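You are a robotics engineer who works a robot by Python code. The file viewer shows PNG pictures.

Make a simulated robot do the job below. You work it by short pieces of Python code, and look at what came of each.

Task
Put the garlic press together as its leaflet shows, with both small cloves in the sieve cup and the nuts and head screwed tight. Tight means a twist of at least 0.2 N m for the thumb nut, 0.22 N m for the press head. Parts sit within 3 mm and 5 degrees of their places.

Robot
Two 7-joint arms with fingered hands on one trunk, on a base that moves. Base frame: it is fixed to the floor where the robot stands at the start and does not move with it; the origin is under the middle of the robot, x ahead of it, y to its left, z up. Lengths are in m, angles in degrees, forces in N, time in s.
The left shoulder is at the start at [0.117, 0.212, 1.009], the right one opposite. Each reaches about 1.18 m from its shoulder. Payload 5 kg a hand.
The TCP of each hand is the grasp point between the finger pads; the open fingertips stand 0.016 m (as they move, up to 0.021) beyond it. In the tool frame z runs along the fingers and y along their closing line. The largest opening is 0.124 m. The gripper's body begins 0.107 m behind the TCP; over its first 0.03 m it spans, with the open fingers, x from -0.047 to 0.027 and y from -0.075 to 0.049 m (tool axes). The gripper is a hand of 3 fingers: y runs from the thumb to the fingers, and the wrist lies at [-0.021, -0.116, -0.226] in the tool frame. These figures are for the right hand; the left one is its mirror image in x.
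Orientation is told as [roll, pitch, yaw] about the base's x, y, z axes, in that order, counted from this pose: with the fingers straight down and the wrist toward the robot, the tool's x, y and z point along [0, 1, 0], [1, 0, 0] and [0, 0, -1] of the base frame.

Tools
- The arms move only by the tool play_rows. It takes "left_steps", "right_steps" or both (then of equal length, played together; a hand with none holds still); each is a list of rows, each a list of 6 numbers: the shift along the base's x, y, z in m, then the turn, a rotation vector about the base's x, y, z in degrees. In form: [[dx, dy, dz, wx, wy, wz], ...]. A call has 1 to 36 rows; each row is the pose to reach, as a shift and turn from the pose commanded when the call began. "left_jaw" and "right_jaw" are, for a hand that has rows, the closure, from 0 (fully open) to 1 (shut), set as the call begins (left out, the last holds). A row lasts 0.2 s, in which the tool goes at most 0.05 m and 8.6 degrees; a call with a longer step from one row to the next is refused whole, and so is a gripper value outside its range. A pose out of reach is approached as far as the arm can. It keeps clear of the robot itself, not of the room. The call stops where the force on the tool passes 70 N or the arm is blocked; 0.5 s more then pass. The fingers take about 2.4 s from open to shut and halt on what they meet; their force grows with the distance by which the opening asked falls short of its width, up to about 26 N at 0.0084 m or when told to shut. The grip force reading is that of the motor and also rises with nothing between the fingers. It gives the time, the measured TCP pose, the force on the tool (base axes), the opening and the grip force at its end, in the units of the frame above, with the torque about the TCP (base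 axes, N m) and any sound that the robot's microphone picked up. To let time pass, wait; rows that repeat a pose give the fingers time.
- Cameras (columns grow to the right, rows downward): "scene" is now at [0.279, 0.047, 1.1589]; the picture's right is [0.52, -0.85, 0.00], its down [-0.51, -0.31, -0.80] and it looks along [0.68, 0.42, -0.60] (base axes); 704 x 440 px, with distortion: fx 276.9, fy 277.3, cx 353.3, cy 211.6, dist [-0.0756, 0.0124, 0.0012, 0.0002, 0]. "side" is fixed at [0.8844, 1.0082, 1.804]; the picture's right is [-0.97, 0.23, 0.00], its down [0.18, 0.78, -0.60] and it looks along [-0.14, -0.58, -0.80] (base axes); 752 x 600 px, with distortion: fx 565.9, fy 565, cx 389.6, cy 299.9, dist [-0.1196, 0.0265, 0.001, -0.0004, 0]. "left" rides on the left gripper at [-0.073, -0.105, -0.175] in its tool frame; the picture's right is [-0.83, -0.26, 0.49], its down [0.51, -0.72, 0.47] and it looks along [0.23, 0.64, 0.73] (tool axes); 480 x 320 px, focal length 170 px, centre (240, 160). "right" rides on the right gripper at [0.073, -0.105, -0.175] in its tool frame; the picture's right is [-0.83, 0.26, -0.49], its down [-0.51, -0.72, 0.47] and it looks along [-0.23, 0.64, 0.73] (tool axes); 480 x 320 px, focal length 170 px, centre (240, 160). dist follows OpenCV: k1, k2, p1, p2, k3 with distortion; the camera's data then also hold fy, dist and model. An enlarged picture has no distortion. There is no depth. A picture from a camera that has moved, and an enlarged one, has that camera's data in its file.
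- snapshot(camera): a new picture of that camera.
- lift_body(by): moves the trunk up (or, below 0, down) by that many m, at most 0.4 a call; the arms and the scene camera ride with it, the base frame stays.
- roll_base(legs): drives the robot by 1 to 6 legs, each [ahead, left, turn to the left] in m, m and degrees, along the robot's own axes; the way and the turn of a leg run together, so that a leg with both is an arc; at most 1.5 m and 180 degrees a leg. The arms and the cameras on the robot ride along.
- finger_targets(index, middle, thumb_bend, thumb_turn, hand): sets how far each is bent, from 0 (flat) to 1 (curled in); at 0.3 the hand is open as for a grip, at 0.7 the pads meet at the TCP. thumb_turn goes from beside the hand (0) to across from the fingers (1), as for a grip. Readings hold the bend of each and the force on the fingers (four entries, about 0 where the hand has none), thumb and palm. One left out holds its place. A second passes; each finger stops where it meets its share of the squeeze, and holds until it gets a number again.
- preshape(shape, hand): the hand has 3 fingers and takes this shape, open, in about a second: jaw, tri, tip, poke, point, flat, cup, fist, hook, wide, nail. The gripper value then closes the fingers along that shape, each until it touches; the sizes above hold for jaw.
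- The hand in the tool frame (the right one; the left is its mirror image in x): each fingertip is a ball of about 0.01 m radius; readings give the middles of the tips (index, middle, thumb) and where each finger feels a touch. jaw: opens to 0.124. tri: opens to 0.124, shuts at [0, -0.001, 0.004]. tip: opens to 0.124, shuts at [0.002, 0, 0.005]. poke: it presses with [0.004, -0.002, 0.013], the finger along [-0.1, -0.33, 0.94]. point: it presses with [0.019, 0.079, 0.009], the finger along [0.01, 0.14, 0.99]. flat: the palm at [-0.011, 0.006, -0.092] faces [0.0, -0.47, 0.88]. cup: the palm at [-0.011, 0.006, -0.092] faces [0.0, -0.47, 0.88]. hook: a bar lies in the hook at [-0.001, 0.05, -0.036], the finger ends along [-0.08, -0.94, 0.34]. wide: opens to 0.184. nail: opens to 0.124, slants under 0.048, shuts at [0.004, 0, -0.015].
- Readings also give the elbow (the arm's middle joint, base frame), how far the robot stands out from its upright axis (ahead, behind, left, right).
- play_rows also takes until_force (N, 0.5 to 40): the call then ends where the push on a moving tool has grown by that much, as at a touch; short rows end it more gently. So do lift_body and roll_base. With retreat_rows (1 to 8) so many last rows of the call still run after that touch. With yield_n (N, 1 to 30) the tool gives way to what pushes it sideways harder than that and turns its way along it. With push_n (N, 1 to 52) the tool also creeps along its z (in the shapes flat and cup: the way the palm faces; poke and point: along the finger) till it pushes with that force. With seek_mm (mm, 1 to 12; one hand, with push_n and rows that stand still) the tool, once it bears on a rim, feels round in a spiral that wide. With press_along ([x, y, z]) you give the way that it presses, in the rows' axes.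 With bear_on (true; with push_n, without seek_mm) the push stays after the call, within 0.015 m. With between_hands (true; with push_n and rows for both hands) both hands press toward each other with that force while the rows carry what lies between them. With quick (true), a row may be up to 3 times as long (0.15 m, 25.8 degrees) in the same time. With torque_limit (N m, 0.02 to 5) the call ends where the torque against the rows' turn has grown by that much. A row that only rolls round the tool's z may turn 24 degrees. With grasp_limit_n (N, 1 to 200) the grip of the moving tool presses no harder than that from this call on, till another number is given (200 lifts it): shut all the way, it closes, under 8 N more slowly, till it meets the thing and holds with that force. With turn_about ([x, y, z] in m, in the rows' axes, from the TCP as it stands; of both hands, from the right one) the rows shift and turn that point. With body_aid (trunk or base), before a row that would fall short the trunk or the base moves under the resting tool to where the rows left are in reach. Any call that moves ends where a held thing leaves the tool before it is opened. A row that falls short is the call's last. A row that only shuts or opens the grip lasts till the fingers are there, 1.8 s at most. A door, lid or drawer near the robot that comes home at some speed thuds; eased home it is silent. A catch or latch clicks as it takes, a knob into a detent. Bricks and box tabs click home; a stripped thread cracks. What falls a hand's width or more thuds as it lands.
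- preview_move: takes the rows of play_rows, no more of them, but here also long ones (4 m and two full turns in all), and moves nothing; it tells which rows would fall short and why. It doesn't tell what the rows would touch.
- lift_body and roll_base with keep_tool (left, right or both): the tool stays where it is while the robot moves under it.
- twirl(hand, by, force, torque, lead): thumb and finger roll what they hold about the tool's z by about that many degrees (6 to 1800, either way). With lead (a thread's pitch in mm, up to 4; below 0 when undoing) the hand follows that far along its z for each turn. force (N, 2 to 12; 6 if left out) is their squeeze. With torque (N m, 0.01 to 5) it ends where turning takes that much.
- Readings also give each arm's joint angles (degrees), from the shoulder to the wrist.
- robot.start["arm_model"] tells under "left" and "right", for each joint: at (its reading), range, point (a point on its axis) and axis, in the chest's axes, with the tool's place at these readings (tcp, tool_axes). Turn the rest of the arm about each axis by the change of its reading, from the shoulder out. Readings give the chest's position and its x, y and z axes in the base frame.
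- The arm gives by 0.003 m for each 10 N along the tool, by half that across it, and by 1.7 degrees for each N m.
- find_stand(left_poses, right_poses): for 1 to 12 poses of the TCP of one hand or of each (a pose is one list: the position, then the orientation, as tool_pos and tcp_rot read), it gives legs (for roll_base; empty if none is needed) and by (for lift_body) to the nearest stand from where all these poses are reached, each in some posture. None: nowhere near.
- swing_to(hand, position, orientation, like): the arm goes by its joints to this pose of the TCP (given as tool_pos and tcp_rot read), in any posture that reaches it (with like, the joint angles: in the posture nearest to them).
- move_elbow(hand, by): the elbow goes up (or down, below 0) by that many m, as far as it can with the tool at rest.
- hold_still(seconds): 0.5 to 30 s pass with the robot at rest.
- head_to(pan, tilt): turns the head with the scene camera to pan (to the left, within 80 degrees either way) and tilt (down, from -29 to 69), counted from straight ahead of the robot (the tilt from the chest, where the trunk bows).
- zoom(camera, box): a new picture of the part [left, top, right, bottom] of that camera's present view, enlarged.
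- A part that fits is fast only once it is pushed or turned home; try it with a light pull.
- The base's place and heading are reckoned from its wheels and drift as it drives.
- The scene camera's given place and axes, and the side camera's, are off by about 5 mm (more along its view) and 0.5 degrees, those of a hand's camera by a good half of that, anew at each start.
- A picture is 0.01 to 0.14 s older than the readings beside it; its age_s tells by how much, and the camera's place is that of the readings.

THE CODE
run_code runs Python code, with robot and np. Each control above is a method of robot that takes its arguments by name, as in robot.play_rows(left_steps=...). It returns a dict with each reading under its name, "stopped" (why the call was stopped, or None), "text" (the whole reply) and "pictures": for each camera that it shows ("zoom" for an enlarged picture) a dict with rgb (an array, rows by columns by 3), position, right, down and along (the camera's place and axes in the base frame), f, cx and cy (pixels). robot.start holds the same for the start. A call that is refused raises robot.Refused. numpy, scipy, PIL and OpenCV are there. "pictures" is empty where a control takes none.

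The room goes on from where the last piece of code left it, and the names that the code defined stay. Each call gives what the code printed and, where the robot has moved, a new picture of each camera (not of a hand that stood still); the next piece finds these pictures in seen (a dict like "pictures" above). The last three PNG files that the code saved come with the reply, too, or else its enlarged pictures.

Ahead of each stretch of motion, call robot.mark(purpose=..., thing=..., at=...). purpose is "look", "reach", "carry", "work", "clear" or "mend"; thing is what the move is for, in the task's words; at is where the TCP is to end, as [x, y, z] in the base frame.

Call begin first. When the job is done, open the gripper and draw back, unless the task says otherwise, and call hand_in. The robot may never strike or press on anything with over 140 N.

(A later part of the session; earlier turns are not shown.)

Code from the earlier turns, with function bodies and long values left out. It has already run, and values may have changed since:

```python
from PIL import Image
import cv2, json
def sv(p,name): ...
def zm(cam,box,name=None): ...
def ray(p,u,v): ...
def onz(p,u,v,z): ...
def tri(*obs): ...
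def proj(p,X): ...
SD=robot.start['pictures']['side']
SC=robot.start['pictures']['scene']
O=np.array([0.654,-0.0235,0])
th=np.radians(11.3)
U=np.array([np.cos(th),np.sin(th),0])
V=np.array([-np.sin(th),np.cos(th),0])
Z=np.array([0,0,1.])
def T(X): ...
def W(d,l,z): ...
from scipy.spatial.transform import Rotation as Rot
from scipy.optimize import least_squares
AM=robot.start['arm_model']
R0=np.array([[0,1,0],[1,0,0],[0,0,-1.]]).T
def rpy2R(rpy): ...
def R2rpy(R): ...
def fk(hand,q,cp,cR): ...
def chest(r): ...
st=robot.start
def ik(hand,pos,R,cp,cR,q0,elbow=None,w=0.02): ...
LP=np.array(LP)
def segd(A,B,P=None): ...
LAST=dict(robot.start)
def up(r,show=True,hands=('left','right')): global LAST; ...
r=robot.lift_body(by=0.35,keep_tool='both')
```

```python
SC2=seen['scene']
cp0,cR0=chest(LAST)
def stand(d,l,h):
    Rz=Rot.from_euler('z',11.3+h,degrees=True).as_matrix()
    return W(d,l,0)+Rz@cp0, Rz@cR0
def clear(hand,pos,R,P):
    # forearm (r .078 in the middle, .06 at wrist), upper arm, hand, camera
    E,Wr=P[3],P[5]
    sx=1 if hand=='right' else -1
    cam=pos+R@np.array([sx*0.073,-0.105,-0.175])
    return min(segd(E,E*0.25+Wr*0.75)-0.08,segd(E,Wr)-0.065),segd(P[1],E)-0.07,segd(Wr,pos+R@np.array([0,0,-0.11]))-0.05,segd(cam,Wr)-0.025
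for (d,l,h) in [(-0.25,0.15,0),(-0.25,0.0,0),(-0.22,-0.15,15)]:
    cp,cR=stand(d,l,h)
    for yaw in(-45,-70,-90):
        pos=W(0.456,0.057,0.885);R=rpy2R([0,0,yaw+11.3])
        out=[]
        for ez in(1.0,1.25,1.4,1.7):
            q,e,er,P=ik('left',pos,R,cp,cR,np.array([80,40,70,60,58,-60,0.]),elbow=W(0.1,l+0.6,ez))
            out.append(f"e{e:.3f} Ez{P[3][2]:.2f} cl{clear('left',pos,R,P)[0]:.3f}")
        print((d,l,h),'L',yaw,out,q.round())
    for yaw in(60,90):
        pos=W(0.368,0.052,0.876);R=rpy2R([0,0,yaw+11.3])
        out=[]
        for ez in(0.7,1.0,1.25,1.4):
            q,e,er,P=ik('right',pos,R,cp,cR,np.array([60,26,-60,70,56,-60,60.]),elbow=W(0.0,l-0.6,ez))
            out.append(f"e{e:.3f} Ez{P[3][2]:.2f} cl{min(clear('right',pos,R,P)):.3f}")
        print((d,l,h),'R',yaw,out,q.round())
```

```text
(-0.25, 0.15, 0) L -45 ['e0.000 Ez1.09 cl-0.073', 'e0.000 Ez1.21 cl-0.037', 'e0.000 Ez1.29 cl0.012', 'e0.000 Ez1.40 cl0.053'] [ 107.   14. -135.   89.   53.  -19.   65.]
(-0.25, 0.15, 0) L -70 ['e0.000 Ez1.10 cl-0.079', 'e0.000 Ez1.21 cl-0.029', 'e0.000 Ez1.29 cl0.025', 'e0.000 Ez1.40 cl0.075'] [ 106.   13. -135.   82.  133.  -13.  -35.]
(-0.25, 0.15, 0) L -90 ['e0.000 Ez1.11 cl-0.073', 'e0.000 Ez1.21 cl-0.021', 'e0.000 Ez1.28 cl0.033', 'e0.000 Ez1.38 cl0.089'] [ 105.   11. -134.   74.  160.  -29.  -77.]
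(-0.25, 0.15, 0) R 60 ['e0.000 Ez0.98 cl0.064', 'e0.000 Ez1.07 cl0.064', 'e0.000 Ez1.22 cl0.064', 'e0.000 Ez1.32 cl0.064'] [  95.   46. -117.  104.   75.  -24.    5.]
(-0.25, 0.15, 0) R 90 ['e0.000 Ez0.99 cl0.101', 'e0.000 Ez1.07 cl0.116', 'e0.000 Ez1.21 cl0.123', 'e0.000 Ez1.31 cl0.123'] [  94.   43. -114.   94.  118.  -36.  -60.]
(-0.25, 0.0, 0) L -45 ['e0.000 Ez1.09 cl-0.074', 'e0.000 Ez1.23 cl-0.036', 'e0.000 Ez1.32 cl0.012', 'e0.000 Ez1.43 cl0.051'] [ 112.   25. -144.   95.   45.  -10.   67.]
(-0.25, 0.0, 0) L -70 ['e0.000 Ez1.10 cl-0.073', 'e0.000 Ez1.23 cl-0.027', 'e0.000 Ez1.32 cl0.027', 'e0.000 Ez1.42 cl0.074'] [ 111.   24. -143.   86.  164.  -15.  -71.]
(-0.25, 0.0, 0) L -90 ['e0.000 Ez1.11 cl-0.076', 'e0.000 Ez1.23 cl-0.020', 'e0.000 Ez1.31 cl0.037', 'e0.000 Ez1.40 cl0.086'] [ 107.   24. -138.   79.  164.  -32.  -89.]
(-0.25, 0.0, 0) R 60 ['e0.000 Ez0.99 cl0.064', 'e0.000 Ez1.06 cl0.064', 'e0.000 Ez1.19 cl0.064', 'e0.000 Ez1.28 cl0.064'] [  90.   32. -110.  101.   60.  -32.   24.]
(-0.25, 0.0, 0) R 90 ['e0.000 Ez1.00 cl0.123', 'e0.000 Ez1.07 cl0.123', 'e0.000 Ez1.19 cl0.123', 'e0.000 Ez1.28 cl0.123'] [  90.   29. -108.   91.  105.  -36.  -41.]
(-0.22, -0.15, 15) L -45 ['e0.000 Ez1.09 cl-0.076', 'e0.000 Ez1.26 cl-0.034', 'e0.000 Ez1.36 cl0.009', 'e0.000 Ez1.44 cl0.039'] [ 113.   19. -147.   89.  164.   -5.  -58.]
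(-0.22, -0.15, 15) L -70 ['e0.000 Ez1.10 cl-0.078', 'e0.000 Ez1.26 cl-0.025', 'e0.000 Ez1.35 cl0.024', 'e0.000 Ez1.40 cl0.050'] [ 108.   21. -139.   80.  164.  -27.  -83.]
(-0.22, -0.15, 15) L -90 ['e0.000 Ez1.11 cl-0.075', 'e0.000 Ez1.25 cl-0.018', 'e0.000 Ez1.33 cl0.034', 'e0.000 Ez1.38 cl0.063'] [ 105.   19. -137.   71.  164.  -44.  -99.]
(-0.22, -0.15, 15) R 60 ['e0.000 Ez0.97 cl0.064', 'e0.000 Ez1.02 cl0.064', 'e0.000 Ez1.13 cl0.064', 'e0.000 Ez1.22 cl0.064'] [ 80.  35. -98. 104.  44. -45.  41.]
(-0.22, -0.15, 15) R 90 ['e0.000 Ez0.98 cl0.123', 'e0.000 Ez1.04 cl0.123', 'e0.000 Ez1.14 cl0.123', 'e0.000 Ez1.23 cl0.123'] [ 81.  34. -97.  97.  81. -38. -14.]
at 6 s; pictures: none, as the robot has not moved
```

```python
def scan(hand,d,l,h,tp,yaw,ezs=(0.7,1.0,1.25,1.45,1.8)):
    cp,cR=stand(d,l,h); pos=W(*tp);R=rpy2R([0,0,yaw+11.3]); out=[]
    s=1 if hand=='left' else -1
    for ez in ezs:
        q,e,er,P=ik(hand,pos,R,cp,cR,np.array([60,26,-60,80,56,-60,40.]),elbow=W(-0.1,l+s*0.65,ez))
        out.append(f"{'' if e<0.002 else 'X%.2f '%e}Ez{P[3][2]:.2f}:{min(clear(hand,pos,R,P)):+.3f}")
    print((d,l,h),hand[0],tp,yaw,out)
for (d,l,h) in [(-0.25,0.4,0),(-0.25,0.5,0),(-0.25,0.6,0),(-0.25,0.55,-15)]:
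    scan('right',d,l,h,(0.456,0.057,0.885),60)
    scan('right',d,l,h,(0.368,0.052,0.876),80)
    scan('right',d,l,h,(0.274,0.649,0.905),0)
    scan('right',d,l,h,(0.274,0.589,0.955),0)
    scan('right',d,l,h,(0.274,0.709,0.955),0)
    print()
```

```text
(-0.25, 0.4, 0) r (0.456, 0.057, 0.885) 60 ['Ez1.02:+0.017', 'Ez1.09:+0.053', 'Ez1.22:+0.078', 'Ez1.34:+0.093', 'Ez1.41:+0.098']
(-0.25, 0.4, 0) r (0.368, 0.052, 0.876) 80 ['Ez1.00:+0.027', 'Ez1.08:+0.059', 'Ez1.23:+0.076', 'Ez1.35:+0.083', 'Ez1.41:+0.084']
(-0.25, 0.4, 0) r (0.274, 0.649, 0.905) 0 ['Ez0.97:+0.006', 'Ez1.01:-0.021', 'Ez1.10:-0.046', 'Ez1.23:-0.014', 'Ez1.43:+0.045']
(-0.25, 0.4, 0) r (0.274, 0.589, 0.955) 0 ['Ez0.97:+0.002', 'Ez1.02:-0.028', 'Ez1.13:-0.047', 'Ez1.27:+0.015', 'Ez1.48:+0.060']
(-0.25, 0.4, 0) r (0.274, 0.709, 0.955) 0 ['Ez0.99:+0.012', 'Ez1.04:-0.018', 'Ez1.13:-0.040', 'Ez1.27:+0.024', 'Ez1.47:+0.113']

(-0.25, 0.5, 0) r (0.456, 0.057, 0.885) 60 ['Ez1.03:-0.031', 'Ez1.09:+0.010', 'Ez1.23:+0.044', 'Ez1.35:+0.065', 'Ez1.39:+0.072']
(-0.25, 0.5, 0) r (0.368, 0.052, 0.876) 80 ['Ez1.01:-0.016', 'Ez1.08:+0.023', 'Ez1.23:+0.050', 'Ez1.36:+0.061', 'Ez1.40:+0.063']
(-0.25, 0.5, 0) r (0.274, 0.649, 0.905) 0 ['Ez0.96:+0.010', 'Ez1.01:-0.011', 'Ez1.10:-0.035', 'Ez1.24:-0.010', 'Ez1.43:+0.044']
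(-0.25, 0.5, 0) r (0.274, 0.589, 0.955) 0 ['Ez0.96:+0.019', 'Ez1.02:-0.009', 'Ez1.14:-0.024', 'Ez1.28:+0.020', 'Ez1.49:+0.060']
(-0.25, 0.5, 0) r (0.274, 0.709, 0.955) 0 ['Ez0.97:+0.008', 'Ez1.02:-0.022', 'Ez1.13:-0.042', 'Ez1.27:+0.023', 'Ez1.48:+0.114']

(-0.25, 0.6, 0) r (0.456, 0.057, 0.885) 60 ['Ez1.06:-0.074', 'Ez1.11:-0.040', 'Ez1.23:+0.001', 'Ez1.34:+0.032', 'Ez1.36:+0.038']
(-0.25, 0.6, 0) r (0.368, 0.052, 0.876) 80 ['Ez1.04:-0.058', 'Ez1.09:-0.020', 'Ez1.24:+0.016', 'Ez1.36:+0.032', 'Ez1.38:+0.035']
(-0.25, 0.6, 0) r (0.274, 0.649, 0.905) 0 ['Ez0.96:+0.022', 'Ez1.01:+0.009', 'Ez1.12:-0.002', 'Ez1.25:+0.003', 'Ez1.44:+0.046']
(-0.25, 0.6, 0) r (0.274, 0.589, 0.955) 0 ['Ez0.96:+0.032', 'Ez1.03:+0.026', 'Ez1.16:+0.024', 'Ez1.30:+0.031', 'Ez1.49:+0.060']
(-0.25, 0.6, 0) r (0.274, 0.709, 0.955) 0 ['Ez0.96:+0.022', 'Ez1.02:-0.007', 'Ez1.14:-0.022', 'Ez1.28:+0.030', 'Ez1.48:+0.115']

(-0.25, 0.55, -15) r (0.456, 0.057, 0.885) 60 ['Ez1.08:-0.060', 'Ez1.13:-0.028', 'Ez1.24:+0.007', 'Ez1.33:+0.030', 'Ez1.34:+0.033']
(-0.25, 0.55, -15) r (0.368, 0.052, 0.876) 80 ['Ez1.05:-0.040', 'Ez1.10:-0.006', 'Ez1.24:+0.023', 'Ez1.35:+0.034', 'Ez1.36:+0.035']
(-0.25, 0.55, -15) r (0.274, 0.649, 0.905) 0 ['Ez0.97:+0.026', 'Ez1.04:+0.015', 'Ez1.15:+0.010', 'Ez1.27:+0.016', 'Ez1.44:+0.052']
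(-0.25, 0.55, -15) r (0.274, 0.589, 0.955) 0 ['Ez0.98:+0.034', 'Ez1.05:+0.030', 'Ez1.18:+0.029', 'Ez1.31:+0.038', 'Ez1.49:+0.060']
(-0.25, 0.55, -15) r (0.274, 0.709, 0.955) 0 ['Ez0.99:+0.039', 'Ez1.05:+0.021', 'Ez1.16:+0.015', 'Ez1.29:+0.046', 'Ez1.47:+0.115']
at 6 s; pictures: none, as the robot has not moved
```

```python
def scan2(hand,d,l,h,tp,yaw,ezs=(0.7,1.0,1.25,1.45,1.8)):
    cp,cR=stand(d,l,h); pos=W(*tp);R=rpy2R([0,0,yaw+11.3]); out=[]
    s=1 if hand=='left' else -1
    for ez in ezs:
        el=cp+Rot.from_euler('z',11.3+h,degrees=True).apply([0.15,s*0.65,0]); el[2]=ez
        q,e,er,P=ik(hand,pos,R,cp,cR,np.array([60,26,-60,80,56,-60,40.]),elbow=el)
        E=T(P[3])
        out.append(f"{'' if e<0.002 else 'X%.2f '%e}E({E[0]:.2f},{E[1]:.2f},{E[2]:.2f}):{min(clear(hand,pos,R,P)):+.3f}")
    print((d,l,h),hand[0],tp,yaw,out)
for (d,l,h) in [(-0.2,-0.35,35),(-0.1,-0.45,50),(0.05,-0.5,65),(0.15,-0.55,80)]:
    scan2('left',d,l,h,(0.368,0.052,0.876),90)
    scan2('left',d,l,h,(0.456,0.057,0.885),75)
    scan2('right',d,l,h,(0.456,0.057,0.885),75)
    scan2('right',d,l,h,(0.368,0.052,0.876),90)
    print()
```

```text
(-0.2, -0.35, 35) l (0.368, 0.052, 0.876) 90 ['E(-0.07,0.04,1.00):-0.022', 'E(-0.06,0.10,1.05):-0.046', 'E(-0.03,0.16,1.15):-0.063', 'E(0.01,0.18,1.25):-0.051', 'E(0.07,0.12,1.40):+0.010']
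(-0.2, -0.35, 35) l (0.456, 0.057, 0.885) 75 ['E(-0.02,0.03,1.03):-0.032', 'E(-0.02,0.08,1.08):-0.059', 'E(0.00,0.13,1.16):-0.079', 'E(0.04,0.15,1.26):-0.029', 'E(0.09,0.10,1.39):+0.035']
(-0.2, -0.35, 35) r (0.456, 0.057, 0.885) 75 ['E(0.26,-0.45,1.02):+0.154', 'E(0.32,-0.48,1.08):+0.154', 'E(0.38,-0.49,1.18):+0.154', 'E(0.40,-0.46,1.29):+0.154', 'E(0.39,-0.38,1.41):+0.154']
(-0.2, -0.35, 35) r (0.368, 0.052, 0.876) 90 ['E(0.24,-0.47,1.00):+0.123', 'E(0.30,-0.50,1.06):+0.123', 'E(0.37,-0.50,1.17):+0.123', 'E(0.40,-0.47,1.28):+0.123', 'E(0.39,-0.38,1.42):+0.123']

(-0.1, -0.45, 50) l (0.368, 0.052, 0.876) 90 ['E(-0.08,-0.05,1.00):+0.019', 'E(-0.09,0.01,1.05):-0.007', 'E(-0.07,0.08,1.14):-0.030', 'E(-0.03,0.11,1.25):-0.035', 'E(0.05,0.07,1.40):+0.017']
(-0.1, -0.45, 50) l (0.456, 0.057, 0.885) 75 ['E(-0.03,-0.06,1.02):+0.013', 'E(-0.03,0.00,1.07):-0.016', 'E(-0.02,0.06,1.15):-0.042', 'E(0.01,0.08,1.26):-0.028', 'E(0.08,0.05,1.39):+0.041']
(-0.1, -0.45, 50) r (0.456, 0.057, 0.885) 75 ['E(0.37,-0.48,1.00):+0.154', 'E(0.44,-0.50,1.07):+0.154', 'E(0.51,-0.49,1.18):+0.154', 'E(0.53,-0.45,1.30):+0.154', 'E(0.50,-0.36,1.43):+0.154']
(-0.1, -0.45, 50) r (0.368, 0.052, 0.876) 90 ['E(0.36,-0.49,0.99):+0.123', 'E(0.43,-0.50,1.06):+0.123', 'E(0.50,-0.49,1.17):+0.123', 'E(0.53,-0.44,1.29):+0.123', 'E(0.49,-0.35,1.43):+0.123']

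(0.05, -0.5, 65) l (0.368, 0.052, 0.876) 90 ['E(-0.07,-0.13,0.98):+0.050', 'E(-0.09,-0.06,1.03):+0.023', 'E(-0.09,0.02,1.13):-0.005', 'E(-0.05,0.06,1.24):-0.018', 'E(0.05,0.05,1.41):+0.023']
(0.05, -0.5, 65) l (0.456, 0.057, 0.885) 75 ['E(-0.02,-0.12,0.99):+0.048', 'E(-0.03,-0.06,1.04):+0.015', 'E(-0.03,0.01,1.14):-0.019', 'E(-0.00,0.05,1.25):-0.021', 'E(0.09,0.03,1.41):+0.050']
(0.05, -0.5, 65) r (0.456, 0.057, 0.885) 75 ['E(0.52,-0.48,0.98):+0.154', 'E(0.60,-0.47,1.06):+0.154', 'E(0.67,-0.44,1.18):+0.154', 'E(0.68,-0.38,1.31):+0.154', 'E(0.62,-0.29,1.45):+0.154']
(0.05, -0.5, 65) r (0.368, 0.052, 0.876) 90 ['E(0.50,-0.47,0.97):+0.123', 'E(0.58,-0.46,1.05):+0.123', 'E(0.65,-0.41,1.17):+0.123', 'E(0.67,-0.35,1.29):+0.123', 'E(0.61,-0.26,1.43):+0.123']

(0.15, -0.55, 80) l (0.368, 0.052, 0.876) 90 ['E(-0.05,-0.22,0.98):+0.078', 'E(-0.08,-0.16,1.03):+0.058', 'E(-0.10,-0.09,1.12):+0.032', 'E(-0.07,-0.04,1.24):+0.015', 'E(0.03,-0.03,1.41):+0.037']
(0.15, -0.55, 80) l (0.456, 0.057, 0.885) 75 ['E(0.01,-0.21,0.99):+0.086', 'E(-0.02,-0.15,1.04):+0.059', 'E(-0.04,-0.08,1.13):+0.024', 'E(-0.02,-0.04,1.24):+0.011', 'E(0.08,-0.04,1.41):+0.061']
(0.15, -0.55, 80) r (0.456, 0.057, 0.885) 75 ['E(0.61,-0.45,0.98):+0.154', 'E(0.69,-0.42,1.06):+0.154', 'E(0.76,-0.37,1.19):+0.154', 'E(0.75,-0.30,1.32):+0.154', 'E(0.68,-0.23,1.45):+0.154']
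(0.15, -0.55, 80) r (0.368, 0.052, 0.876) 90 ['E(0.60,-0.43,0.97):+0.123', 'E(0.67,-0.40,1.05):+0.123', 'E(0.73,-0.34,1.17):+0.123', 'E(0.73,-0.27,1.30):+0.123', 'E(0.65,-0.19,1.44):+0.123']
at 6 s; pictures: none, as the robot has not moved
```

```python
for (d,l,h) in [(-0.27,0.2,-20),(-0.27,0.25,-35),(-0.27,0.35,-35),(-0.28,0.3,-50)]:
    scan2('left',d,l,h,(0.456,0.057,0.885),-90,ezs=(1.0,1.25,1.35,1.45,1.8))
    scan2('left',d,l,h,(0.456,0.057,0.885),-110,ezs=(1.0,1.25,1.35,1.45,1.8))
    scan2('right',d,l,h,(0.368,0.052,0.876),80,ezs=(1.0,1.25,1.35,1.45,1.8))
    print()
```

```text
(-0.27, 0.2, -20) l (0.456, 0.057, 0.885) -90 ['E(0.19,0.51,1.09):-0.077', 'E(0.24,0.54,1.20):-0.021', 'E(0.26,0.53,1.25):+0.026', 'E(0.28,0.52,1.30):+0.066', 'E(0.29,0.44,1.41):+0.117']
(-0.27, 0.2, -20) l (0.456, 0.057, 0.885) -110 ['E(0.21,0.48,1.10):-0.075', 'E(0.25,0.50,1.20):-0.017', 'E(0.27,0.50,1.25):+0.031', 'E(0.28,0.49,1.30):+0.072', 'E(0.30,0.43,1.39):+0.126']
(-0.27, 0.2, -20) r (0.368, 0.052, 0.876) 80 ['E(-0.03,-0.25,1.08):+0.087', 'E(-0.00,-0.30,1.17):+0.097', 'E(0.02,-0.30,1.22):+0.100', 'E(0.03,-0.30,1.27):+0.102', 'E(0.09,-0.24,1.39):+0.099']

(-0.27, 0.25, -35) l (0.456, 0.057, 0.885) -90 ['E(0.23,0.54,1.08):-0.036', 'E(0.29,0.56,1.21):+0.023', 'E(0.31,0.55,1.28):+0.069', 'E(0.33,0.53,1.33):+0.106', 'E(0.34,0.45,1.42):+0.137']
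(-0.27, 0.25, -35) l (0.456, 0.057, 0.885) -110 ['E(0.24,0.51,1.09):-0.041', 'E(0.30,0.53,1.21):+0.026', 'E(0.32,0.52,1.27):+0.074', 'E(0.33,0.50,1.32):+0.115', 'E(0.34,0.44,1.40):+0.152']
(-0.27, 0.25, -35) r (0.368, 0.052, 0.876) 80 ['E(-0.06,-0.17,1.09):+0.063', 'E(-0.04,-0.21,1.17):+0.073', 'E(-0.03,-0.22,1.21):+0.077', 'E(-0.02,-0.22,1.25):+0.078', 'E(0.03,-0.18,1.37):+0.077']

(-0.27, 0.35, -35) l (0.456, 0.057, 0.885) -90 ['E(0.25,0.55,1.09):-0.016', 'E(0.31,0.57,1.20):+0.033', 'E(0.33,0.56,1.26):+0.068', 'E(0.34,0.54,1.31):+0.101', 'E(0.34,0.46,1.41):+0.135']
(-0.27, 0.35, -35) l (0.456, 0.057, 0.885) -110 ['E(0.26,0.52,1.10):-0.024', 'E(0.31,0.54,1.20):+0.033', 'E(0.33,0.53,1.25):+0.070', 'E(0.34,0.52,1.30):+0.104', 'E(0.34,0.46,1.38):+0.144']
(-0.27, 0.35, -35) r (0.368, 0.052, 0.876) 80 ['E(-0.07,-0.10,1.11):+0.038', 'E(-0.06,-0.14,1.18):+0.051', 'E(-0.05,-0.15,1.22):+0.055', 'E(-0.04,-0.15,1.26):+0.057', 'E(0.01,-0.12,1.35):+0.057']

(-0.28, 0.3, -50) l (0.456, 0.057, 0.885) -90 ['E(0.25,0.55,1.07):-0.014', 'E(0.33,0.57,1.24):+0.060', 'E(0.35,0.55,1.31):+0.109', 'E(0.36,0.51,1.37):+0.135', 'E(0.37,0.48,1.41):+0.144']
(-0.28, 0.3, -50) l (0.456, 0.057, 0.885) -110 ['E(0.26,0.52,1.08):-0.029', 'E(0.34,0.54,1.23):+0.063', 'E(0.36,0.52,1.30):+0.115', 'E(0.37,0.49,1.36):+0.149', 'E(0.37,0.45,1.41):+0.165']
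(-0.28, 0.3, -50) r (0.368, 0.052, 0.876) 80 ['E(-0.07,-0.06,1.13):+0.024', 'E(-0.07,-0.09,1.18):+0.036', 'E(-0.06,-0.10,1.21):+0.040', 'E(-0.05,-0.11,1.24):+0.042', 'E(-0.02,-0.08,1.32):+0.042']
at 6 s; pictures: none, as the robot has not moved
```

```python
C3=zm('scene',[245,178,355,262],'a.png')
S6=zm('side',[335,395,460,520],'b.png')
S7=zm('side',[425,415,550,515],'c.png')
for p in (C3,S6,S7): print({k:v for k,v in p.items() if k!='rgb'})
```

```text
{'position': array([0.1227, 0.047 , 1.5478]), 'right': array([ 0.5236, -0.852 ,  0.0001]), 'down': array([-0.5092, -0.313 , -0.8018]), 'along': array([ 0.6831,  0.4197, -0.5977]), 'f': 1438.2, 'cx': 632.9, 'cy': 176.7, 'age_s': 0.039}
{'position': array([0.8844, 1.0082, 1.804 ]), 'right': array([-0.9732,  0.23  ,  0.    ]), 'down': array([ 0.1845,  0.7806, -0.5972]), 'along': array([-0.1374, -0.5812, -0.8021]), 'f': 2625.4, 'cx': 338.2, 'cy': -443.3, 'age_s': 0.043}
{'position': array([0.8844, 1.0082, 1.804 ]), 'right': array([-0.9732,  0.23  ,  0.    ]), 'down': array([ 0.1845,  0.7806, -0.5972]), 'along': array([-0.1374, -0.5812, -0.8021]), 'f': 3221.1, 'cx': -194.5, 'cy': -659.6, 'age_s': 0.043}
at 6 s; pictures: a.png, b.png, c.png
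```

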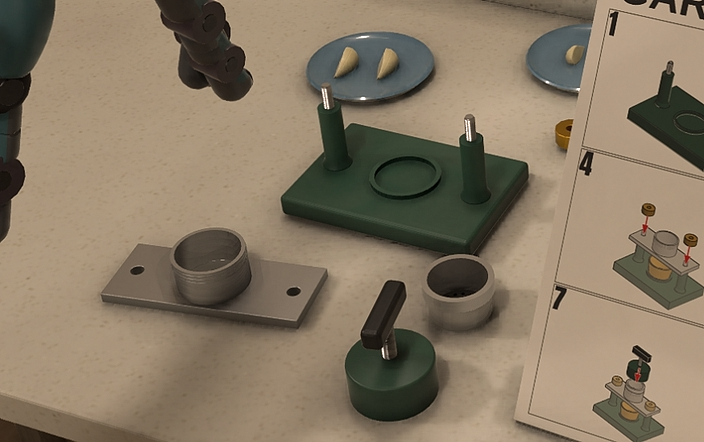

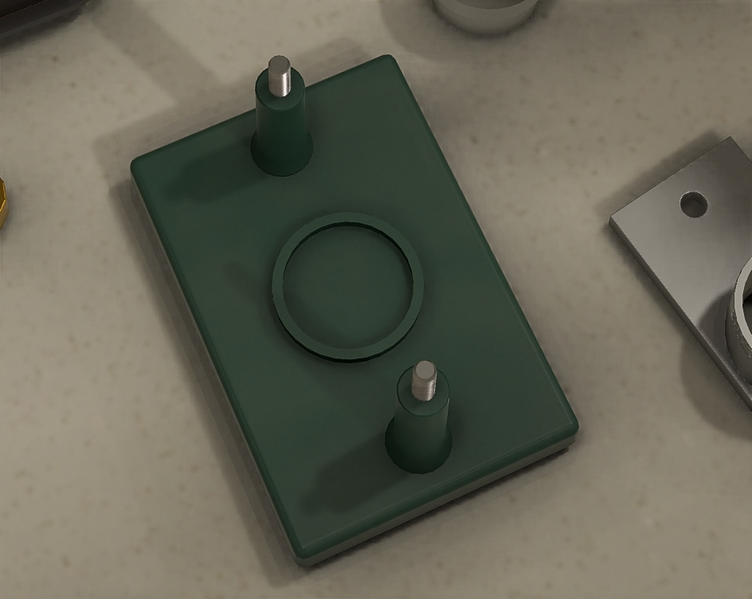

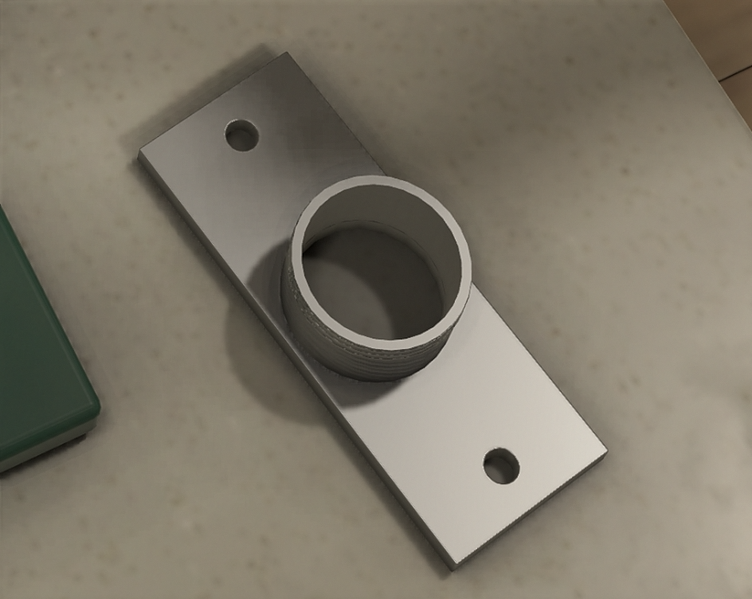

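```python
L1=zm('left',[195,85,315,205],'a.png'); L1s=dict(LAST)
R1=zm('right',[0,0,270,260],'b.png')
S8=zm('side',[270,110,450,380],'c.png')
for p in (L1,R1,S8): print({k:v for k,v in p.items() if k!='rgb'},p['rgb'].shape)
```

```text
{'position': array([0.3715, 0.4841, 1.3245]), 'right': array([-0.2632, -0.8301, -0.4917]), 'down': array([-0.7232,  0.507 , -0.469 ]), 'along': array([ 0.6386,  0.2322, -0.7337]), 'f': 452.3, 'cx': 200.0, 'cy': 200.0, 'age_s': 0.04} (320, 480, 3)
{'position': array([0.5541, 0.1387, 1.3533]), 'right': array([ 0.2628, -0.8306,  0.491 ]), 'down': array([-0.7239, -0.5062, -0.4688]), 'along': array([ 0.6379, -0.2323, -0.7342]), 'f': 208.8, 'cx': 295.4, 'cy': 196.9, 'age_s': 0.019} (320, 480, 3)
{'position': array([0.8844, 1.0082, 1.804 ]), 'right': array([-0.9732,  0.23  ,  0.    ]), 'down': array([ 0.1845,  0.7806, -0.5972]), 'along': array([-0.1374, -0.5812, -0.8021]), 'f': 1233.3, 'cx': 441.9, 'cy': 422.8, 'age_s': 0.043} (599, 752, 3)
at 6 s; pictures: a.png, b.png, c.png
```

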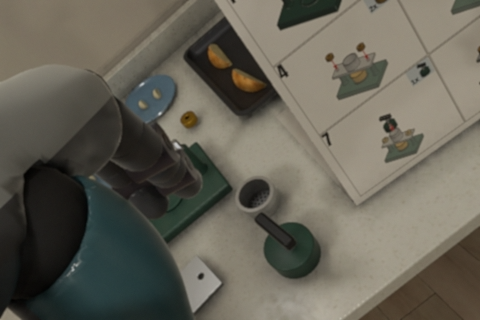

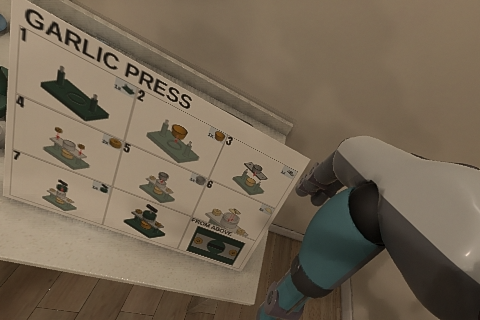

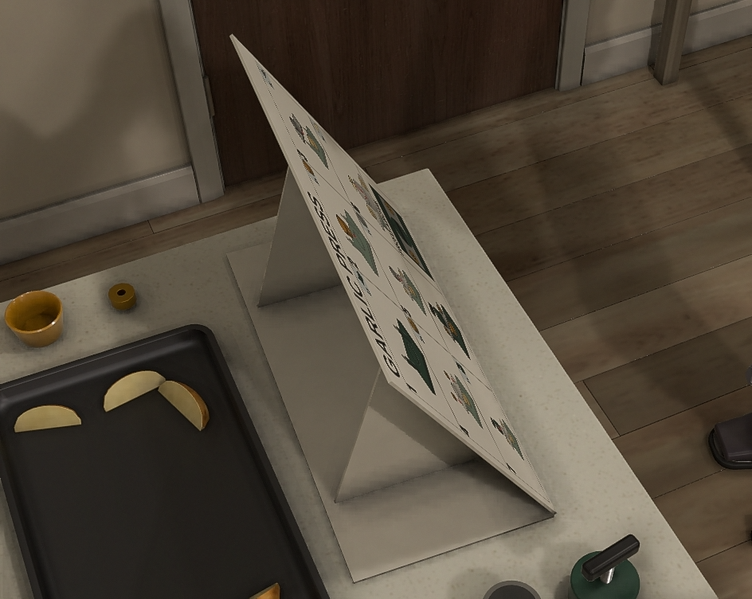

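```python
dA,lA,hA=-0.27,0.25,-35
cpA,cRA=stand(dA,lA,hA)
RzA=Rot.from_euler('z',11.3+hA,degrees=True).as_matrix(); tA=W(dA,lA,0)
def toRob(X): return RzA.T@(X-tA)
print('stand',tA,11.3+hA)
def track(hand,q,poses,cp,cR,n=8):
    p0,Ra,_=fk(hand,q,cp,cR); out=[]
    for (p1,Rb) in poses:
        rv=Rot.from_matrix(Rb@Ra.T).as_rotvec(); mn=9
        for s in np.linspace(0,1,n+1)[1:]:
            pos=p0+(p1-p0)*s;R=Rot.from_rotvec(rv*s).as_matrix()@Ra
            q,e,er,P=ik(hand,pos,R,cp,cR,q); mn=min(mn,min(clear(hand,pos,R,P)))
        print(' ',hand,T(pos),'q',q.round(),'E',T(P[3]).round(2),'err %.3f'%e,'clear %.3f'%mn)
        p0,Ra=p1,Rb
    return q
RL=rpy2R([0,0,-90+11.3]); RR_=rpy2R([0,0,80+11.3])
for ez in (1.38,1.45,1.55):
    qL,e,er,P=ik('left',W(0.456,0.2,1.21),RL,cpA,cRA,np.array([90,40,-90,80,56,-60,40.]),elbow=W(0.25,0.7,ez))
    print('pre',qL.round(),T(P[3]),e)
    track('left',qL,[(W(0.456,0.1,1.05),RL),(W(0.456,0.057,0.885),RL)],cpA,cRA)
    q0=np.array(LAST['left_joint angles'])
    print([tuple(fk('left',q0+(qL-q0)*s,cp0,cR0)[0].round(2)) for s in np.linspace(0,1,6)])
qR=track('right',np.array(LAST['right_joint angles']),[(toRob(W(0.36,-0.08,1.19)),RzA.T@RR_)],cp0,cR0)
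track('right',qR,[(W(0.368,0.02,0.98),RR_),(W(0.368,0.052,0.876),RR_)],cpA,cRA)
```

```text
stand [0.3402 0.1687 0.    ] -23.7
pre [104.  75. -86. 104. 110. -64. -29.] [0.2536 0.6942 1.3809] 2.761963532927984e-08
  left [0.456 0.1   1.05 ] q [ 94.  64. -93.  99. 101. -48. -26.] E [0.3  0.62 1.34] err 0.000 clear 0.136
  left [0.456 0.057 0.885] q [ 82.  55. -96.  89.  99. -35. -31.] E [0.31 0.55 1.27] err 0.000 clear 0.066
[(np.float64(0.48), np.float64(0.56), np.float64(1.15)), (np.float64(0.57), np.float64(0.43), np.float64(1.19)), (np.float64(0.6), np.float64(0.35), np.float64(1.21)), (np.float64(0.62), np.float64(0.31), np.float64(1.22)), (np.float64(0.62), np.float64(0.33), np.float64(1.22)), (np.float64(0.62), np.float64(0.38), np.float64(1.21))]
pre [ 134.   73. -123.  104.  119.  -55.  -33.] [0.246  0.6933 1.4487] 1.2207645155807003e-08
  left [0.456 0.1   1.05 ] q [ 118.   60. -126.   99.  117.  -35.  -33.] E [0.3  0.59 1.43] err 0.000 clear 0.158
  left [0.456 0.057 0.885] q [ 101.   51. -124.   89.  119.  -23.  -39.] E [0.33 0.51 1.35] err 0.000 clear 0.116
[(np.float64(0.48), np.float64(0.56), np.float64(1.15)), (np.float64(0.58), np.float64(0.39), np.float64(1.2)), (np.float64(0.61), np.float64(0.28), np.float64(1.22)), (np.float64(0.62), np.float64(0.25), np.float64(1.22)), (np.float64(0.62), np.float64(0.29), np.float64(1.22)), (np.float64(0.62), np.float64(0.38), np.float64(1.21))]
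pre [ 152.   66. -147.  104.  130.  -48.  -40.] [0.2365 0.6793 1.5136] 6.417328098218446e-08
  left [0.456 0.1   1.05 ] q [ 129.   54. -143.   99.  132.  -28.  -42.] E [0.3  0.56 1.49] err 0.000 clear 0.158
  left [0.456 0.057 0.885] q [ 108.   47. -136.   89.  134.  -18.  -50.] E [0.34 0.49 1.39] err 0.000 clear 0.128
[(np.float64(0.48), np.float64(0.56), np.float64(1.15)), (np.float64(0.59), np.float64(0.35), np.float64(1.2)), (np.float64(0.61), np.float64(0.21), np.float64(1.22)), (np.float64(0.61), np.float64(0.18), np.float64(1.21)), (np.float64(0.62), np.float64(0.25), np.float64(1.21)), (np.float64(0.62), np.float64(0.38), np.float64(1.21))]
  right [0.0728 0.1023 1.19  ] q [ 93.  18. -72.  72. 111. -85. -61.] E [-0.23 -0.26  1.32] err 0.000 clear 0.168
  right [0.368 0.02  0.98 ] q [ 81.  12. -79.  73. 102. -71. -62.] E [-0.05 -0.25  1.22] err 0.000 clear 0.106
  right [0.368 0.052 0.876] q [ 74.   9. -82.  68.  99. -65. -66.] E [-0.04 -0.21  1.17] err 0.000 clear 0.073
at 6 s; pictures: none, as the robot has not moved
```

```python
from scipy.interpolate import PchipInterpolator
def pose(h,r=None):
    r=LAST if r is None else r
    return np.array(r[h+'_tool_pos']),rpy2R(r[h+'_tcp_rot'])
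def dense(h,wps,start=None):
    p0,Ra=pose(h) if start is None else start
    P=[np.zeros(6)]
    for p,R in wps:
        rv=Rot.from_matrix(R@Ra.T).as_rotvec(degrees=True) if R is not None else P[-1][3:]
        P.append(np.concatenate([np.array(p)-p0,rv]))
    return np.array(P)
def mkrows(h,wps,v=0.04,w=7.0,n=None,start=None):
    P=dense(h,wps,start)
    seg=np.maximum(np.linalg.norm(np.diff(P[:,:3],axis=0),axis=1)/v,np.linalg.norm(np.diff(P[:,3:],axis=0),axis=1)/w)+1e-6
    s=np.concatenate([[0],np.cumsum(seg)]); f=PchipInterpolator(s,P,axis=0)
    ss=np.linspace(0,s[-1],400); D=f(ss)
    ds=np.maximum(np.linalg.norm(np.diff(D[:,:3],axis=0),axis=1)/v,np.linalg.norm(np.diff(D[:,3:],axis=0),axis=1)/w)+1e-9
    c=np.concatenate([[0],np.cumsum(ds)]); L=c[-1]
    N=max(1,int(np.ceil(L+(1.5 if L>1 else 0)))) if n is None else n
    wt=np.ones(N)
    if N>=3: wt[0]=0.55; wt[-1]=0.35; wt[-2]=min(wt[-2],0.75)
    t=np.cumsum(wt)/wt.sum()*L
    return f(np.interp(t,c,ss)).round(5).tolist()
def go(h,wps,v=0.04,w=7.0,jaw=None,n=None,start=None,show=True,**kw):
    rows=mkrows(h,wps,v,w,n,start); a={h+'_steps':rows}
    if jaw is not None: a[h+'_jaw']=jaw
    r=robot.play_rows(**a,**kw); return up(r,show,(h,))
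def go2(wl,wr,v=0.04,w=7.0,**kw):
    n=max(len(mkrows('left',wl,v,w)),len(mkrows('right',wr,v,w)))
    r=robot.play_rows(left_steps=mkrows('left',wl,v,w,n),right_steps=mkrows('right',wr,v,w,n),**kw); return up(r)
robot.mark(purpose='reach',thing='bowl',at=list(W(0.456,0.057,0.885)))
pl=toRob(W(0.456,0.2,1.21))
r=up(robot.swing_to(hand='left',position=pl.round(4).tolist(),orientation=R2rpy(RzA.T@RL).round(1).tolist(),like=[134,73,-123,104,119,-55,-33]))
robot.mark(purpose='reach',thing='thumb nut',at=list(W(0.368,0.052,0.876)))
r=go('right',[(toRob(W(0.36,-0.08,1.19)),RzA.T@RR_)],w=8)
r=up(robot.preshape(shape='tip',hand='right'),False)
print(r['text'])
```

```text
t 13.8 stopped: None
  left pos [0.6225, 0.3752, 1.2107] T [0.0472 0.3971 1.2107] rot [0.2, 0.3, -55.2] F [0.4, 0.6, -0.9] M [-0.01, -0.01, -0.01] w 0.1234 gf 0.1
    q [129.5, 73.6, -116.5, 104.0, 116.7, -57.3, -32.2] elbowT [-0.3408  0.7663  1.4297]
  right pos [0.6577, 0.0678, 1.1817] T [0.0215 0.0888 1.1817] rot [0.0, 0.0, -0.2] F [-0.4, -0.7, 0.0] M [-0.01, -0.03, -0.01] w 0.1236 gf 0.0
    q [103.2, 26.1, -88.3, 110.1, 56.6, -88.0, 84.2] elbowT [-0.2591 -0.3224  1.3896]
t 17.4 stopped: None
  right pos [0.7073, 0.0897, 1.1893] T [0.0744 0.1006 1.1893] rot [-0.1, -0.3, 115.0] F [-0.5, -0.5, 0.3] M [0.06, 0.0, -0.01] w 0.1236 gf 0.0
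    q [94.8, 18.1, -74.9, 71.7, 113.7, -83.3, -61.7] elbowT [-0.2318 -0.2648  1.334 ]
time: 18.3
left_tool_pos: [0.6228, 0.3751, 1.2107]
left_tcp_rot: [0.2, 0.3, -55.2]
left_contact_force: [-0.5, -0.2, 0.5]
left_moment: [0.04, 0.04, 0.0]
left_grip_width: 0.1234
left_grasp_force: 0.1
left_shape: jaw
left_bend: [0.3, 0.3, 0.3, 0.97]
left_finger forces: [0.1, 0.0, 0.0, 0.0, 0.1, 0.1]
left_fingertips: [[-0.0087, 0.0708, 0.0044], [0.015, 0.0722, 0.0049], [0.0006, -0.0717, 0.0023]]
left_joint angles: [129.2, 73.4, -116.6, 103.8, 116.8, -57.1, -32.3]
left_elbow: [0.1679, 0.6617, 1.4357]
right_tool_pos: [0.7071, 0.0898, 1.1895]
right_tcp_rot: [-0.1, -0.2, 114.9]
right_contact_force: [0.2, 0.2, 0.4]
right_moment: [-0.05, 0.01, 0.01]
right_grip_width: 0.1165
right_grasp_force: 0.1
right_shape: tip
right_bend: [0.31, 0.9, 0.3, 0.97]
right_finger forces: [0.0, 0.0, 0.2, 0.0, 0.0, 0.1]
right_fingertips: [[0.0, 0.071, 0.0029], [-0.0128, -0.0037, -0.0506], [0.0, -0.0716, 0.0024]]
right_joint angles: [94.8, 18.1, -74.9, 71.8, 113.7, -83.3, -61.6]
right_elbow: [0.4786, -0.3286, 1.334]
trunk travel left (down, up): [-0.55, 0.013]
robot x, y, heading: [0.0002, -0.0007, -0.1]
stands out: [0.84, 0.26, 0.745, 0.419]
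chest position: [-0.0039, 0.0003, 1.3704]
chest axes: [[0.9847, 0.0, -0.1742], [0.0, 1.0, 0.0], [0.1742, 0.0, 0.9847]]
head pan, tilt: [31.6, 36.7]
at 18 s; pictures: scene, right, left, side
```

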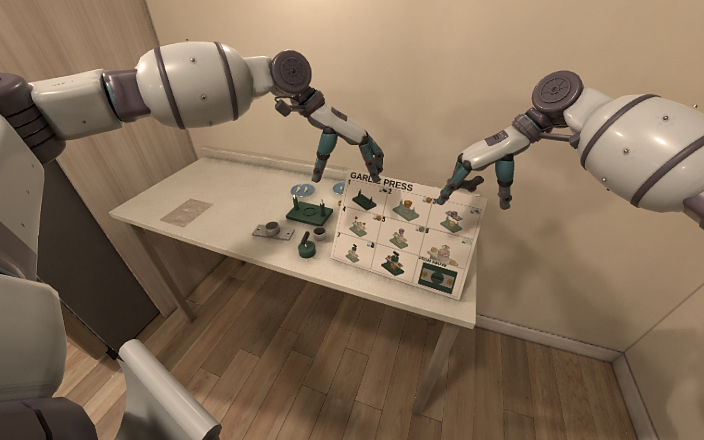

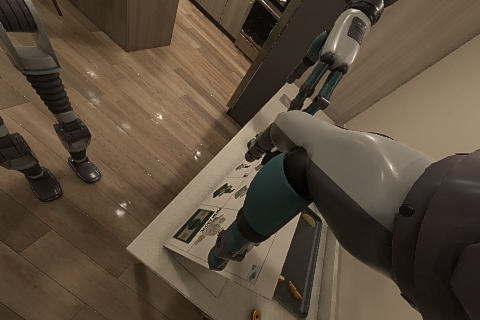

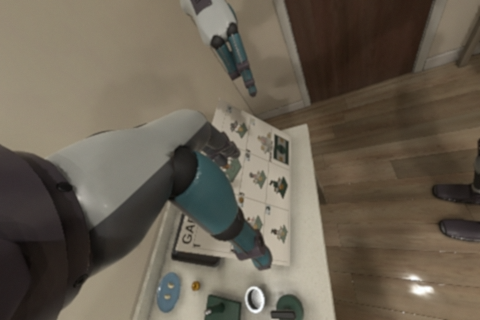

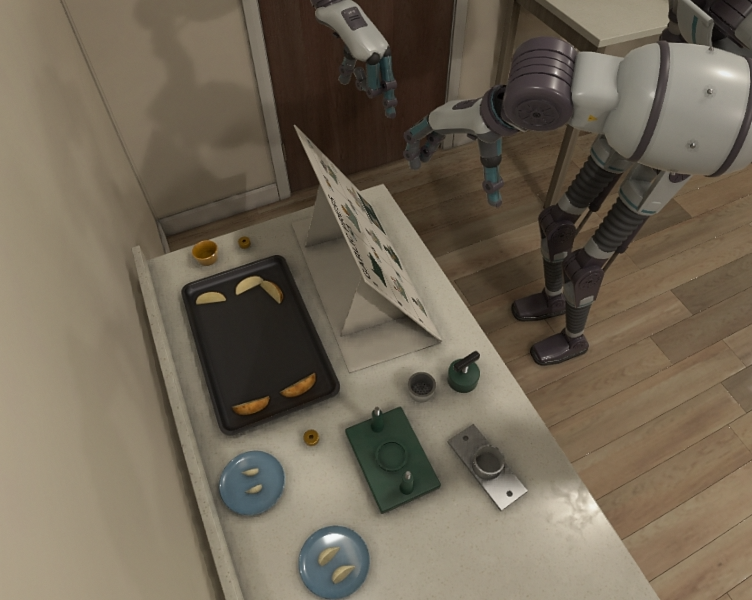

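```python
def leg_to(x,y,hd):
    x0,y0,h0=LAST['robot x, y, heading']; dth=np.radians(hd-h0)
    v=Rot.from_euler('z',-h0,degrees=True).apply([x-x0,y-y0,0])
    sc=1 if abs(dth)<1e-6 else np.sin(dth/2)/(dth/2)
    v=Rot.from_euler('z',-dth/2).apply(v)/sc
    return [round(v[0],4),round(v[1],4),round(hd-h0,2)]
lg=leg_to(tA[0],tA[1],11.3+hA); print(lg)
robot.mark(purpose='reach',thing='thumb nut and bowl behind the leaflet',at=list(W(0.368,0.052,0.876)))
r=up(robot.roll_base(legs=[lg])); print(r['robot x, y, heading'])
```

```text
[np.float64(0.2999), np.float64(0.2376), -23.6]
t 21.6 stopped: None
  left pos [1.0564, 0.2714, 1.2094] T [0.4524 0.2103 1.2094] rot [0.1, 0.2, -78.4] F [0.5, 0.8, -0.1] M [0.0, 0.0, 0.0] w 0.1234 gf 0.2
    q [129.2, 73.4, -116.6, 103.8, 116.8, -57.2, -32.3] elbowT [0.2397 0.7051 1.4353]
  right pos [1.0192, -0.0224, 1.189] T [ 0.3583 -0.0705  1.189 ] rot [-0.2, -0.1, 91.7] F [0.3, -0.1, -0.6] M [0.0, -0.01, 0.01] w 0.1165 gf 0.0
    q [94.9, 18.1, -74.9, 71.8, 113.7, -83.3, -61.5] elbowT [-0.0646 -0.2866  1.3346]
[0.3344, 0.1731, -23.4]
at 22 s; pictures: scene, right, left, side
```

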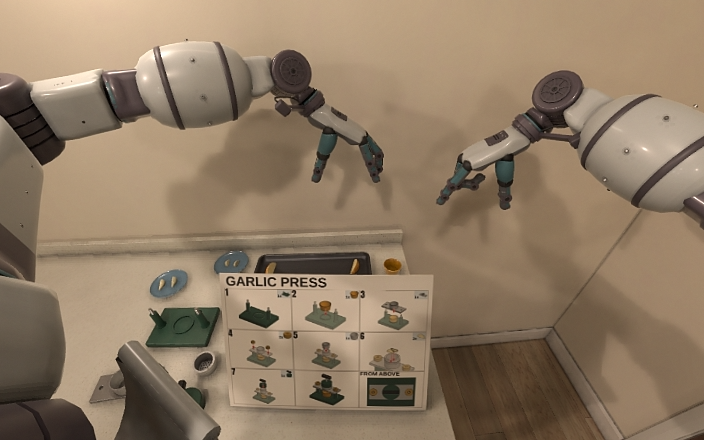

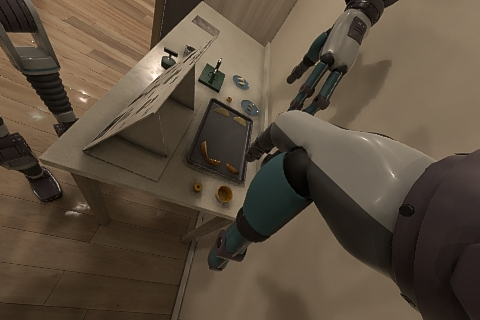

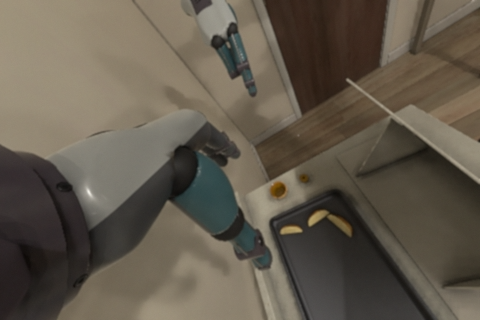

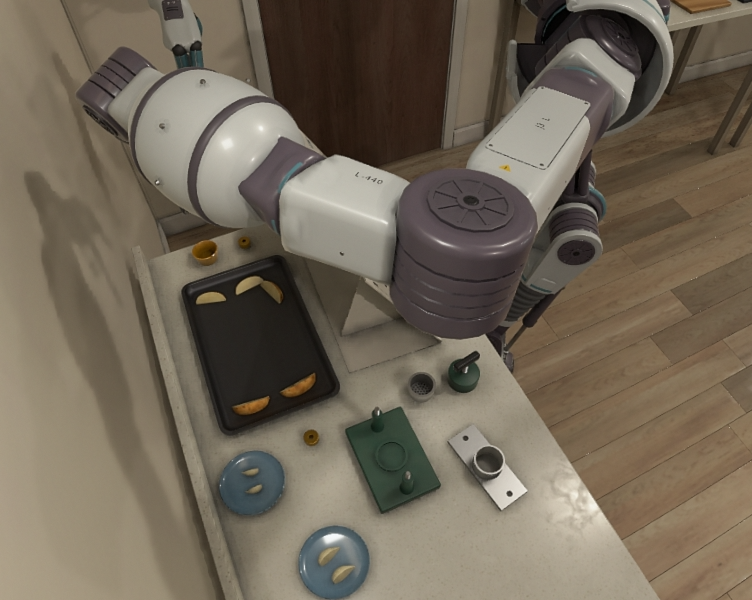

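```python
def zat(cam,X,half,name=None,ref=None):
    p=robot.snapshot(camera=cam)['pictures'][cam] if ref is None else ref
    u,v=proj(p,X)[0]; H,Wd=p['rgb'].shape[:2]; hw=half*Wd/H
    u=min(max(u,hw),Wd-hw); v=min(max(v,half),H-half)
    z=zm(cam,[int(round(u-hw)),int(round(v-half)),int(round(u+hw)),int(round(v+half))])
    z['cam']=cam; z['st']=dict(LAST)
    if name: big(z,name)
    return z
def big(p,name,k=2,marks=None):
    im=cv2.resize(p['rgb'],None,fx=k,fy=k,interpolation=cv2.INTER_CUBIC) if (p['rgb'].shape[1]<500 and k>1) else p['rgb'].copy()
    kk=im.shape[1]/p['rgb'].shape[1]
    if marks is not None:
        for u,v in proj(p,marks): cv2.circle(im,(int((u+.5)*kk-.5),int((v+.5)*kk-.5)),1,(255,0,0),-1)
    Image.fromarray(im).save(name)
mid=W(0.41,0.055,0.875)
RA1=zat('right',mid,27,'a.png'); LA1=zat('left',mid,27,'b.png'); CA1=zat('scene',W(0.456,0.057,0.88),37,'c.png')
for p in (RA1,LA1): print({k:v for k,v in p.items() if k not in('rgb','st')}, (proj(p,[W(0.368,0.052,0.876),W(0.456,0.057,0.895)])+.5)*2)
print(proj(CA1,[W(0.456,0.057,0.895)]))
```

```text
{'position': array([ 0.9502, -0.1313,  1.3632]), 'right': array([0.8215, 0.2851, 0.4937]), 'down': array([ 0.5289, -0.7044, -0.4734]), 'along': array([ 0.2128,  0.6501, -0.7295]), 'f': 1005.1, 'cx': 414.8, 'cy': -47.4, 'age_s': 0.015, 'cam': 'right'} [[325.4461 282.5238]
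 [664.8925 346.4124]]
{'position': array([0.963 , 0.3576, 1.3842]), 'right': array([-0.8661,  0.0921, -0.4913]), 'down': array([ 0.3523,  0.8098, -0.4692]), 'along': array([ 0.3545, -0.5795, -0.7339]), 'f': 1005.1, 'cx': -47.4, 'cy': 35.6, 'age_s': 0.032, 'cam': 'left'} [[616.4366 237.5871]
 [310.0644 381.7958]]
[[351.612 196.934]]
at 25 s; pictures: a.png, b.png, c.png
```

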